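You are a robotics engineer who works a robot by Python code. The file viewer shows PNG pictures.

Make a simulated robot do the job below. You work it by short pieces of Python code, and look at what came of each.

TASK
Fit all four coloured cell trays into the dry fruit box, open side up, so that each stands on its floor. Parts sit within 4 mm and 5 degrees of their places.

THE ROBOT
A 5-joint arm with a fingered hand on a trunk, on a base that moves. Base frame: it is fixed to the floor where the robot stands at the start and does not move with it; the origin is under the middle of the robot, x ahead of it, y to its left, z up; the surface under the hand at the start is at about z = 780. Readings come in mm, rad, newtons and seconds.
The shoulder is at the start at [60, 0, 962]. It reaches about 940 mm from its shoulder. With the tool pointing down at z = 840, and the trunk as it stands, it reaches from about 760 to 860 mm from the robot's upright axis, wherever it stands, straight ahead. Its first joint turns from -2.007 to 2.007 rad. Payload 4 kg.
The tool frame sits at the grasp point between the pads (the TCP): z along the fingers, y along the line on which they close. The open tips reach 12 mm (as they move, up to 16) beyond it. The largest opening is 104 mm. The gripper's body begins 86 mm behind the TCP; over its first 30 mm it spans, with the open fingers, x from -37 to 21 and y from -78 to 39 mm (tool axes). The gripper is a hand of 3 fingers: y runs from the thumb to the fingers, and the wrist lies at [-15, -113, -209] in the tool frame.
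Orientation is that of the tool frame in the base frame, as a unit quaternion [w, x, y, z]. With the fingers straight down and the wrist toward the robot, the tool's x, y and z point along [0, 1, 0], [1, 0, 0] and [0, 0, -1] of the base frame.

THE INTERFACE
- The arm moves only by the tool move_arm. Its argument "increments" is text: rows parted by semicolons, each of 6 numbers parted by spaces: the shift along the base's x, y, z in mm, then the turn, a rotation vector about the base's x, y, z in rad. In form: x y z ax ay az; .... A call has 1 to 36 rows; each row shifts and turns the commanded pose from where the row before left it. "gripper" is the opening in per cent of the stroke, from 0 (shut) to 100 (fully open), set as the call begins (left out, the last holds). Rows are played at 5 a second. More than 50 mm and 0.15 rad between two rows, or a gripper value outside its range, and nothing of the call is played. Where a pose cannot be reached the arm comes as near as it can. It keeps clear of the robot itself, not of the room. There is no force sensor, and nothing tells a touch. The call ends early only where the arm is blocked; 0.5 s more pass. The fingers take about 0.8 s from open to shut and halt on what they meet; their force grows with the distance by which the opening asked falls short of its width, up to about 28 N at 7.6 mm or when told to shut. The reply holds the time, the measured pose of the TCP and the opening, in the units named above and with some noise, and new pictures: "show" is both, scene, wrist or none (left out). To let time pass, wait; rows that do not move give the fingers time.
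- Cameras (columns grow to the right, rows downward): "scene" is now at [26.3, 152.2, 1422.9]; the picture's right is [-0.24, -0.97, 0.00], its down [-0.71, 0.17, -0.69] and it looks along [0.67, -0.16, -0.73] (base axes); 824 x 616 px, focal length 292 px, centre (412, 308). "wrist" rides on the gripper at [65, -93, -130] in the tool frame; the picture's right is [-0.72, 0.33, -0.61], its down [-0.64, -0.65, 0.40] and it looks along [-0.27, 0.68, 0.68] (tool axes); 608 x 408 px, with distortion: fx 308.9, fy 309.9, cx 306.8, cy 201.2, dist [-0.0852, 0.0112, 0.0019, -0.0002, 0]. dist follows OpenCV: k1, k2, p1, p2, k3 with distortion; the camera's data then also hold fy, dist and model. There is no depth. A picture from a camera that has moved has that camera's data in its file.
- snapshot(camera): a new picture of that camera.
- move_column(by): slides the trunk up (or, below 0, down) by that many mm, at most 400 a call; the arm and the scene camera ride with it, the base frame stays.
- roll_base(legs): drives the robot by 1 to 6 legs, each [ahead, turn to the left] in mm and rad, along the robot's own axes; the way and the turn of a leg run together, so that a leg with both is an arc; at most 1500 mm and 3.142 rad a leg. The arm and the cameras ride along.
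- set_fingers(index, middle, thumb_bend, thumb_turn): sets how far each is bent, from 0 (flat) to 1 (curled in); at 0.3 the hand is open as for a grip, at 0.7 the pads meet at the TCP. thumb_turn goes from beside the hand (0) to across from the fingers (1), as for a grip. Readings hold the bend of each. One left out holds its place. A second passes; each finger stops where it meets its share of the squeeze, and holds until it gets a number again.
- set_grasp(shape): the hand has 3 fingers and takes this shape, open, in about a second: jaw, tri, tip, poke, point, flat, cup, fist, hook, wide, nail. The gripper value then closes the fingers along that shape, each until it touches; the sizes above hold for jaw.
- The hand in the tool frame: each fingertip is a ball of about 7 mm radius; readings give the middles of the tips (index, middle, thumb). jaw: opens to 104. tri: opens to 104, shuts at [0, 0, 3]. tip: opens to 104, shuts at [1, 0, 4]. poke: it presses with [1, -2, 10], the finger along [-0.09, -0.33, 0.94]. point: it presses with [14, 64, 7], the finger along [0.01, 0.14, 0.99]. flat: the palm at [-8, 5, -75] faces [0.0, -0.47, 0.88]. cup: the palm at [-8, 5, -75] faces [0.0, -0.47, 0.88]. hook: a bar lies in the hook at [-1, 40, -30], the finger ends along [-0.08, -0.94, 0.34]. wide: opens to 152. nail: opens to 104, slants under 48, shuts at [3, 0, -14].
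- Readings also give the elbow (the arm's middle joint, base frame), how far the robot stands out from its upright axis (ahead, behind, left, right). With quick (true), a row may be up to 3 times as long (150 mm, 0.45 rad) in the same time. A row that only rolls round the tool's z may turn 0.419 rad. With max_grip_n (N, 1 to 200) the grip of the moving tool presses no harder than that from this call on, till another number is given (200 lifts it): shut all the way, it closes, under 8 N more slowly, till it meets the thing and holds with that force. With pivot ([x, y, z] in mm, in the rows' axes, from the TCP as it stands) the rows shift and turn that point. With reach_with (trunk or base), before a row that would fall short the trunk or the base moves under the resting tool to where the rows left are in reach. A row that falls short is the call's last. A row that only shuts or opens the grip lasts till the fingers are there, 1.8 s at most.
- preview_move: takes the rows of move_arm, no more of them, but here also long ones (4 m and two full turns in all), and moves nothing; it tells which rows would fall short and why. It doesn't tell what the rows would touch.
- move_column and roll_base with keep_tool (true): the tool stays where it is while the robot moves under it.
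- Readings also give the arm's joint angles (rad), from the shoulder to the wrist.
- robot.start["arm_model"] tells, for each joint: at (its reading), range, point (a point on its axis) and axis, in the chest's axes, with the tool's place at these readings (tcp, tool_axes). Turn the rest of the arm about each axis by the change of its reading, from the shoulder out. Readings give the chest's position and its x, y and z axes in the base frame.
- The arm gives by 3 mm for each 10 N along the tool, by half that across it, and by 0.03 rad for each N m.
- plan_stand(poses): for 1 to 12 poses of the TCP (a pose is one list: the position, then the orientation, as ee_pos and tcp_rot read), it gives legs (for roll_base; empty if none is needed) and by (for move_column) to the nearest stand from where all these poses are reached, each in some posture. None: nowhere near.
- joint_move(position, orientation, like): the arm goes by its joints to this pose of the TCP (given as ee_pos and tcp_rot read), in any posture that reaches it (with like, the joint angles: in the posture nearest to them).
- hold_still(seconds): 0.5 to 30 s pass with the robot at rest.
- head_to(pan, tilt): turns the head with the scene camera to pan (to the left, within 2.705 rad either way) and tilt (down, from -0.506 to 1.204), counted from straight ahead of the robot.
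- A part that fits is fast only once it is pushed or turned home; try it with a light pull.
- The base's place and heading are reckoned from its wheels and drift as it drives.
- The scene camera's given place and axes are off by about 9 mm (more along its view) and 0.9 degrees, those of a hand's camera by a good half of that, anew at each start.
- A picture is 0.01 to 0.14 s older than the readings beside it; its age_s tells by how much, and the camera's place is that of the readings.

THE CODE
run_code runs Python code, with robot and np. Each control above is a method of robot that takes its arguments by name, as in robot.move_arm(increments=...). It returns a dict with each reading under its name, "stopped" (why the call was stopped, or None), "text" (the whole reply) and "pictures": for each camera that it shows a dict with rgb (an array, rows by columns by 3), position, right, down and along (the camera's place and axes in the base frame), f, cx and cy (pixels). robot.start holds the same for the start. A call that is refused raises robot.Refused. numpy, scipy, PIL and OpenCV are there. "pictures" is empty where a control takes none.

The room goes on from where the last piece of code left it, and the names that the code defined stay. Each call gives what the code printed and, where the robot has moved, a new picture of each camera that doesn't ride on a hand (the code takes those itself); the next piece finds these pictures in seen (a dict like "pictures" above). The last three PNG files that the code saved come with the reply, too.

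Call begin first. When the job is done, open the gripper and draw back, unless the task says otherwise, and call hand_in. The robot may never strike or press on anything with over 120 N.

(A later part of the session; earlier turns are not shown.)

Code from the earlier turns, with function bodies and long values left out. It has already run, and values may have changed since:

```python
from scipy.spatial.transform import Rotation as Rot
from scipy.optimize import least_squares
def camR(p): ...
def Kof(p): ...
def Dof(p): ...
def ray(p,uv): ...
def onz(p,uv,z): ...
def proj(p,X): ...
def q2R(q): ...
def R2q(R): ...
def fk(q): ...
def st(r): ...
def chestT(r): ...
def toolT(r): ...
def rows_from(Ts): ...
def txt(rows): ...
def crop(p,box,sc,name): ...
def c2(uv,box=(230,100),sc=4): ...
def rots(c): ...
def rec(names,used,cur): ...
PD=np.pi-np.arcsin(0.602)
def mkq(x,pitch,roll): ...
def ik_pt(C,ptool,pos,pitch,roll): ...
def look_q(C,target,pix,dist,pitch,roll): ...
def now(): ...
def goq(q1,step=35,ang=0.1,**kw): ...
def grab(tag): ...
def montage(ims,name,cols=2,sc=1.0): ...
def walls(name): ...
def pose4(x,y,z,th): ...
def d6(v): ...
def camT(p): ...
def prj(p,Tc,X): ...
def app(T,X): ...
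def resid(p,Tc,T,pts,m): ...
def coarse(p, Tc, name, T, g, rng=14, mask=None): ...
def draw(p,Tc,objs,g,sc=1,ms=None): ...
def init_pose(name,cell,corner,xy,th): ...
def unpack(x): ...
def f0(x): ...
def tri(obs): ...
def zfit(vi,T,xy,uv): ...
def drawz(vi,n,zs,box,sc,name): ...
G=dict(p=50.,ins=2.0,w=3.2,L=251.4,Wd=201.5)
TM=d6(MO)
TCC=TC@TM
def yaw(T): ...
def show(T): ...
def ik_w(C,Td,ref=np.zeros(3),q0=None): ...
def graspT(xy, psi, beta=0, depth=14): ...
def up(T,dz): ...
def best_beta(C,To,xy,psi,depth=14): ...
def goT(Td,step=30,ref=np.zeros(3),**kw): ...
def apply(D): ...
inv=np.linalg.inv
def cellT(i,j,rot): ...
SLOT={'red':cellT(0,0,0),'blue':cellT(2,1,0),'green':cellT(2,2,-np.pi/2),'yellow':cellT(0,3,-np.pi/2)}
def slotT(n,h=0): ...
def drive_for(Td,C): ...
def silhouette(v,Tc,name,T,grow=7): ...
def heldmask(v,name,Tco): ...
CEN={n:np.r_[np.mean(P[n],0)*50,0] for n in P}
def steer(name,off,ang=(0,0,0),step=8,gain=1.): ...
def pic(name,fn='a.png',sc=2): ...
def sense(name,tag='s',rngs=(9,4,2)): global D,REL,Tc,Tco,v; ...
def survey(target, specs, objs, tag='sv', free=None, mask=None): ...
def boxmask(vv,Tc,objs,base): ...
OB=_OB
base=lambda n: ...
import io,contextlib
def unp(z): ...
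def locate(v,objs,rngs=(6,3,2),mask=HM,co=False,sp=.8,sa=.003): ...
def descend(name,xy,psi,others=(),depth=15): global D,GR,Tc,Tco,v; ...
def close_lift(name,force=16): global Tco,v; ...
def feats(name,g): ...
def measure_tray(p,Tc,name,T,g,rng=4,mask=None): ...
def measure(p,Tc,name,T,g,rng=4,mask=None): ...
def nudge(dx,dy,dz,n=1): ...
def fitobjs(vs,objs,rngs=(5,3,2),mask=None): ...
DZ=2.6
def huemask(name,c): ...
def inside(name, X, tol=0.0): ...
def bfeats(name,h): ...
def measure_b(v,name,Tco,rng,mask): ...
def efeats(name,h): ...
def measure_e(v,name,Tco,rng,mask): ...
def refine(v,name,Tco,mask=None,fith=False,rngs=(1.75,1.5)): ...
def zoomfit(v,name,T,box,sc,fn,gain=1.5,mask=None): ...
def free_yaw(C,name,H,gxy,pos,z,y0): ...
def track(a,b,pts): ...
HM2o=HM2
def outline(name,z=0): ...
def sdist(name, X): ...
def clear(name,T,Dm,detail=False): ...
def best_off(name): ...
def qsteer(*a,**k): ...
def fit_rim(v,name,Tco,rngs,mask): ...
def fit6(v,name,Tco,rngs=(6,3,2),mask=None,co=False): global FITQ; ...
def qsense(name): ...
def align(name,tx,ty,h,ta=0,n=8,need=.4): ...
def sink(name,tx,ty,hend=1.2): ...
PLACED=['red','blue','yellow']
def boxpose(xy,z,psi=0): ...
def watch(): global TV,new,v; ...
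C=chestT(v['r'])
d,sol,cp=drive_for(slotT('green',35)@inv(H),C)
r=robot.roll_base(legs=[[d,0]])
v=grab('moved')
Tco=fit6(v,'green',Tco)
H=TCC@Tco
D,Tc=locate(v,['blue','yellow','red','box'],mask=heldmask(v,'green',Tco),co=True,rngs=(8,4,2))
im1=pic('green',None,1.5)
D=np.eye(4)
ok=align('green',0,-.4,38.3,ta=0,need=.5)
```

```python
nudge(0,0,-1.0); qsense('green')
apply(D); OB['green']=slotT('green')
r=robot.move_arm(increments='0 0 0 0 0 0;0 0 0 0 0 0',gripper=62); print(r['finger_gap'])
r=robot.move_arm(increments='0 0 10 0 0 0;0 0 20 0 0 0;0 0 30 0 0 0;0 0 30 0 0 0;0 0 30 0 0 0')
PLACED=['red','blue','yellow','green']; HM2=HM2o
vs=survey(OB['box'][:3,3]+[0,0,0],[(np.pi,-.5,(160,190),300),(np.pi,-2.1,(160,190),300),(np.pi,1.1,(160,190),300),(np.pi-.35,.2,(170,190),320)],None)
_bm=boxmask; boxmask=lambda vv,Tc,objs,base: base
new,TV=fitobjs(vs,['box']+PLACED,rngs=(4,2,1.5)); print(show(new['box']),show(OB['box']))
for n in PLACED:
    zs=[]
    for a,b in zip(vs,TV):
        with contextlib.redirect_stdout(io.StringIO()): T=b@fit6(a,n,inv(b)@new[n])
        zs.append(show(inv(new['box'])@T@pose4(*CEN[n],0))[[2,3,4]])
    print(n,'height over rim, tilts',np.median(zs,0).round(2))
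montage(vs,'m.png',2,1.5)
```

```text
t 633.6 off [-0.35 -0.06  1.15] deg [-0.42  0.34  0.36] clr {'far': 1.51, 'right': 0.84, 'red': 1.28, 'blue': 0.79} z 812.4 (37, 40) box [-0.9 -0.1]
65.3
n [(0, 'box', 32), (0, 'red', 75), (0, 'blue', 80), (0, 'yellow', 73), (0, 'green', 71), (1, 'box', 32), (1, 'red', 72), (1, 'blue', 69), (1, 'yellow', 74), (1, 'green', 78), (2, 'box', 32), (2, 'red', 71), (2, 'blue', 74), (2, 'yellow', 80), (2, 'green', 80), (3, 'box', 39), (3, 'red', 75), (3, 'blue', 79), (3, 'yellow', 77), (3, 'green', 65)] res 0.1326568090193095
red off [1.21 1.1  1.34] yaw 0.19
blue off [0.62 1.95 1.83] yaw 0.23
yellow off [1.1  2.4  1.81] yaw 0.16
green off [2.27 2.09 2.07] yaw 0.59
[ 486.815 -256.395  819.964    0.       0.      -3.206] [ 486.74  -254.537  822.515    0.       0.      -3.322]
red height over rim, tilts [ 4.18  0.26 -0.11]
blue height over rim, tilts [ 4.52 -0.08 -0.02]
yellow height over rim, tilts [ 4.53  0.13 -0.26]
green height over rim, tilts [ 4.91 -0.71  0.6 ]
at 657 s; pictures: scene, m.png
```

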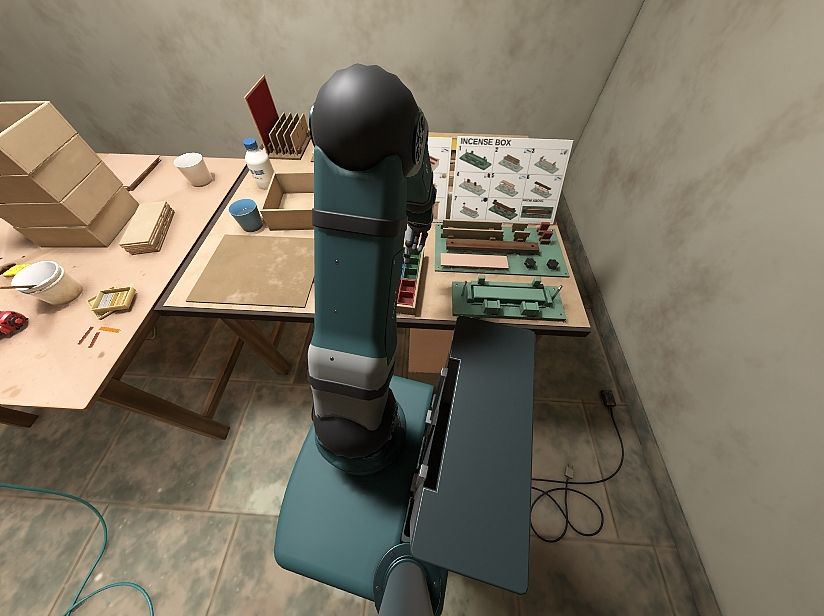

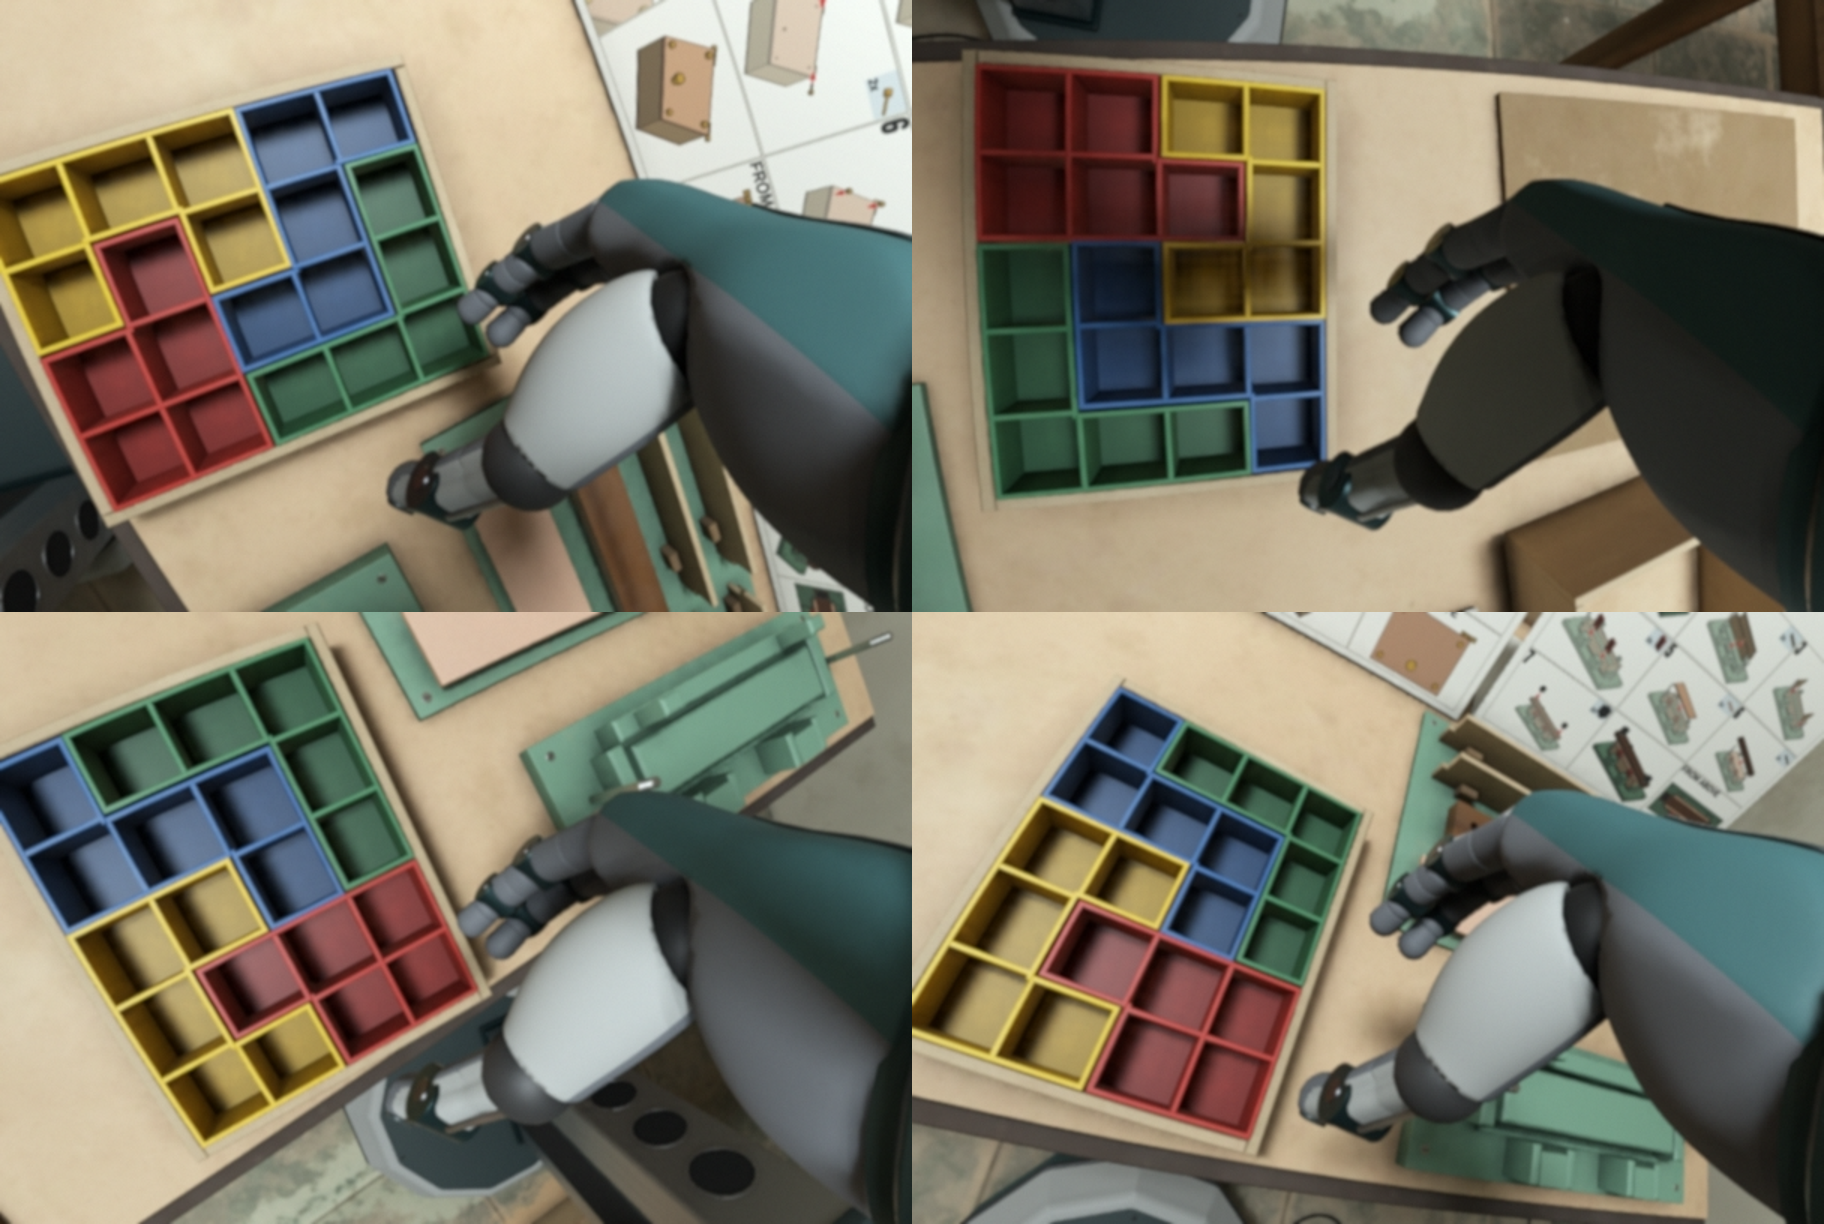

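```python
boxmask=_bm
for n in PLACED: OB[n]=new[n]
tg=app(OB['box'],[30,-45,3])[0]
vs2=survey(tg,[(np.pi-.45,.5,(170,210),255),(np.pi+.1,-1.3,(170,200),250),(np.pi-.2,-2.3,(170,200),260),(np.pi,1.5,(170,200),250)],None)
allv=vs+vs2; no=6*4; F={n:feats(n,G)[0] for n in PLACED}; z=np.zeros(no+6*len(allv))
To=lambda z,i:OB[PLACED[i]]@pose4(*CEN[PLACED[i]],0)@d6(z[6*i:6*i+6])@inv(pose4(*CEN[PLACED[i]],0))
CB=[camT(a)@TM for a in allv]; Tv=lambda z,k:CB[k]@d6(z[no+6*k:no+6*k+6])
for rg in (3.5,2):
    M=[(k,i,measure(allv[k],Tv(z,k),n,To(z,i),G,rng=rg,mask=HM2)) for k in range(len(allv)) for i,n in enumerate(PLACED)]
    def f(z):
        TV_=[Tv(z,k) for k in range(len(allv))]; TO=[To(z,i) for i in range(4)]; d=z[no:].reshape(-1,6)
        return np.concatenate([resid(allv[k],TV_[k],TO[i],F[PLACED[i]],m)/.25 for k,i,m in M]+[(d[:,:3]/.8).ravel(),(d[:,3:]/.003).ravel()])
    s=least_squares(f,z,loss='soft_l1',x_scale='jac',max_nfev=12); z=s.x
B=OB['box']; offs=[]
for i,n in enumerate(PLACED):
    T=inv(B)@To(z,i); X=app(T,outline(n)); S=SLOT[n]
    offs.append(app(T,CEN[n])[0]-app(S,CEN[n])[0])
    print(n,'rim z min/max',X[:,2].min().round(2),X[:,2].max().round(2),'deg',np.degrees(Rot.from_matrix(T[:3,:3]@S[:3,:3].T).as_rotvec()).round(2),'off',offs[-1].round(2))
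montage(vs2,'m.png',2,1.5)
```

```text
skip [ 1.338  1.494  0.     0.215  0.     1.532 -1.3  ] False [ 590.753 -289.312  905.611]
red rim z min/max 1.4 2.55 deg [ 0.39 -0.08  0.28] off [ 1.01 -0.04  1.92]
blue rim z min/max 1.76 2.42 deg [0.22 0.09 0.37] off [0.2  1.   2.09]
yellow rim z min/max 2.31 2.42 deg [ 0.02 -0.03  0.26] off [0.64 1.23 2.37]
green rim z min/max 1.27 2.95 deg [0.57 0.24 0.77] off [1.99 1.1  2.04]
at 678 s; pictures: scene, m.png
```

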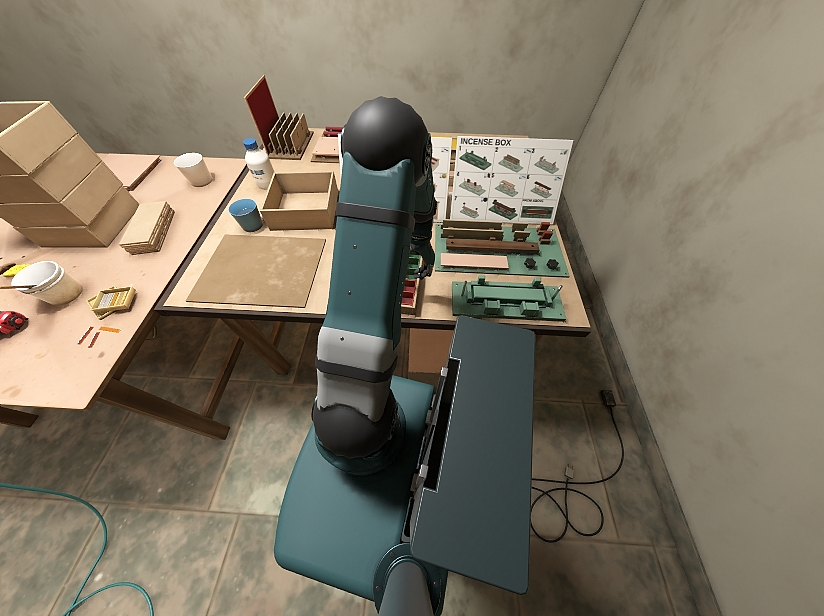

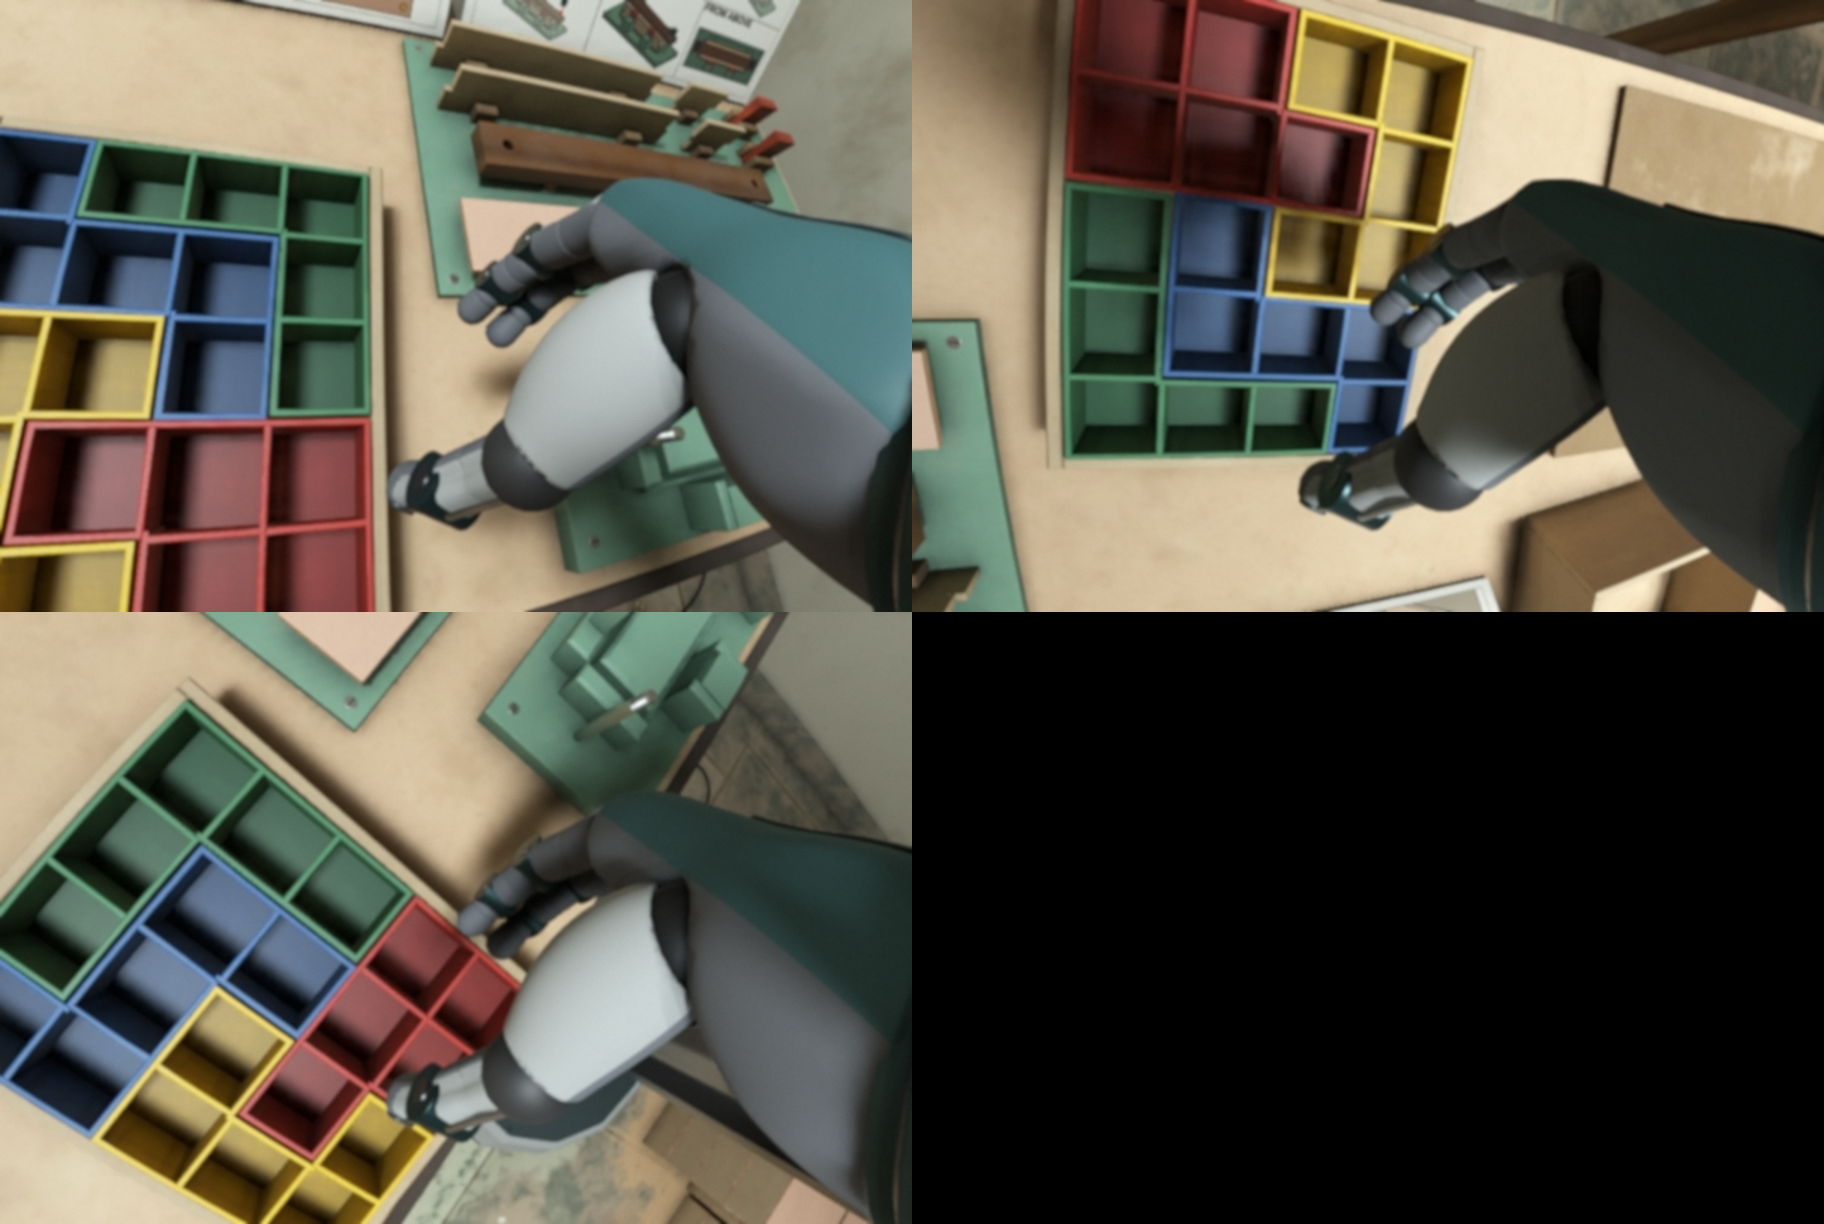

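```python
r=now(); C=chestT(r); q=np.array(r['joint angles'])
robot.move_arm(increments='0 0 30 0 0 0;0 0 30 0 0 0;0 0 30 0 0 0',gripper=100)
q1,ok=ik_pt(C,np.zeros(3),np.array([120,170,1150.]),PD+.3,0); print(q1,ok); assert ok
r=goq(q1); st(r)
r=robot.head_to(pan=-1.15,tilt=.9); SF=r['pictures']['scene']; crop(SF,(130,100,640,400),3,'a.png')
```

```text
[0.223 0.224 0.    1.736 0.    0.836 0.   ] True
{'time': 687.4, 'stopped': None, 'ee_pos': [119.4, 169.4, 1150.1], 'tcp_rot': [-0.028, 0.193, 0.97, -0.147], 'finger_gap': 96.2, 'joint angles': [0.222, 0.223, 0.0, 1.735, 0.0, 0.84, -0.003], 'robot x, y, heading': [-72.6, -356.4, 1.397], 'chest position': [-70.8, -356.4, 1160.8]}
at 688 s; pictures: scene, a.png
```

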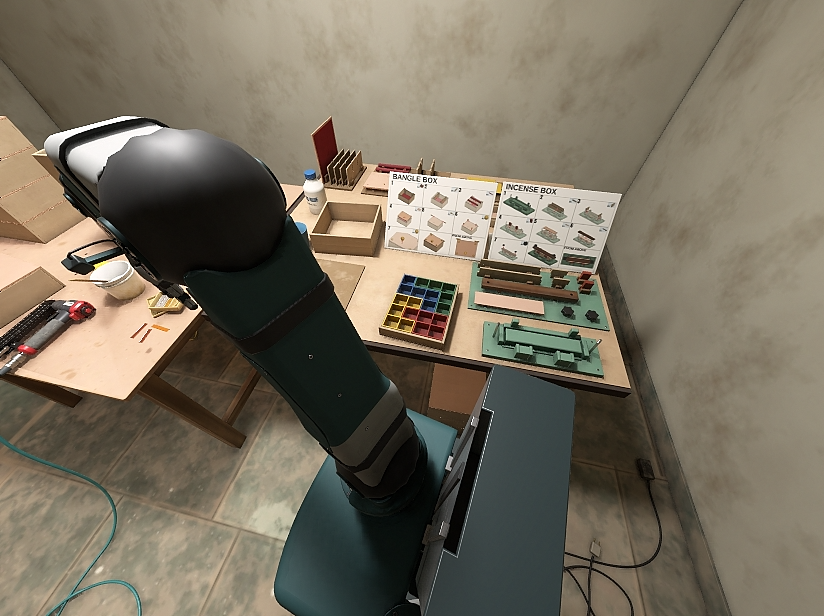

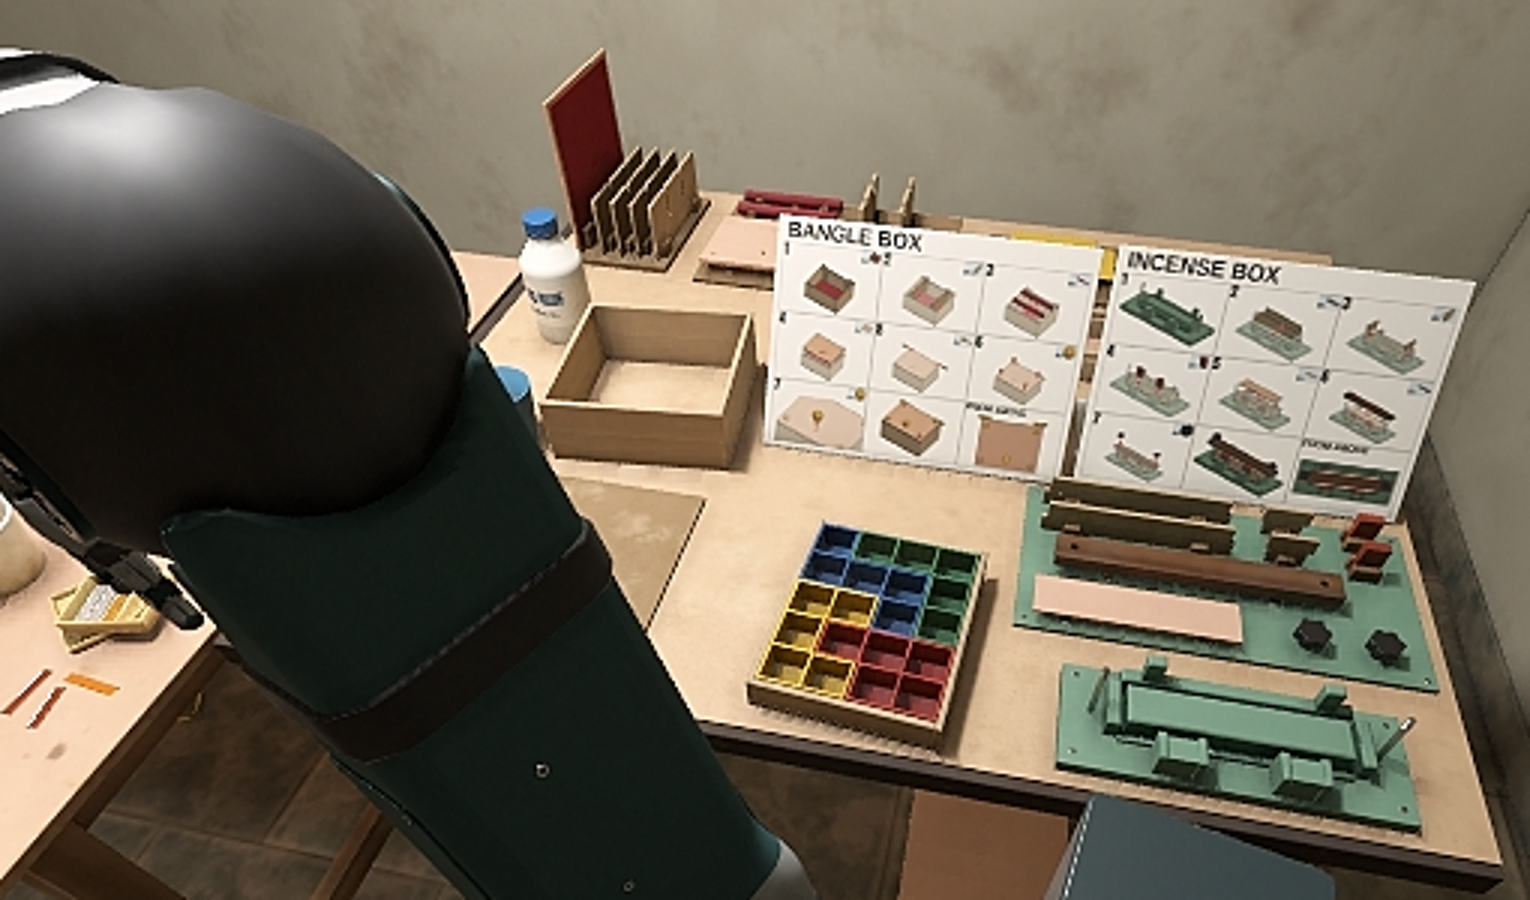

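Request:
hand_in()

```text
Handed in.
```

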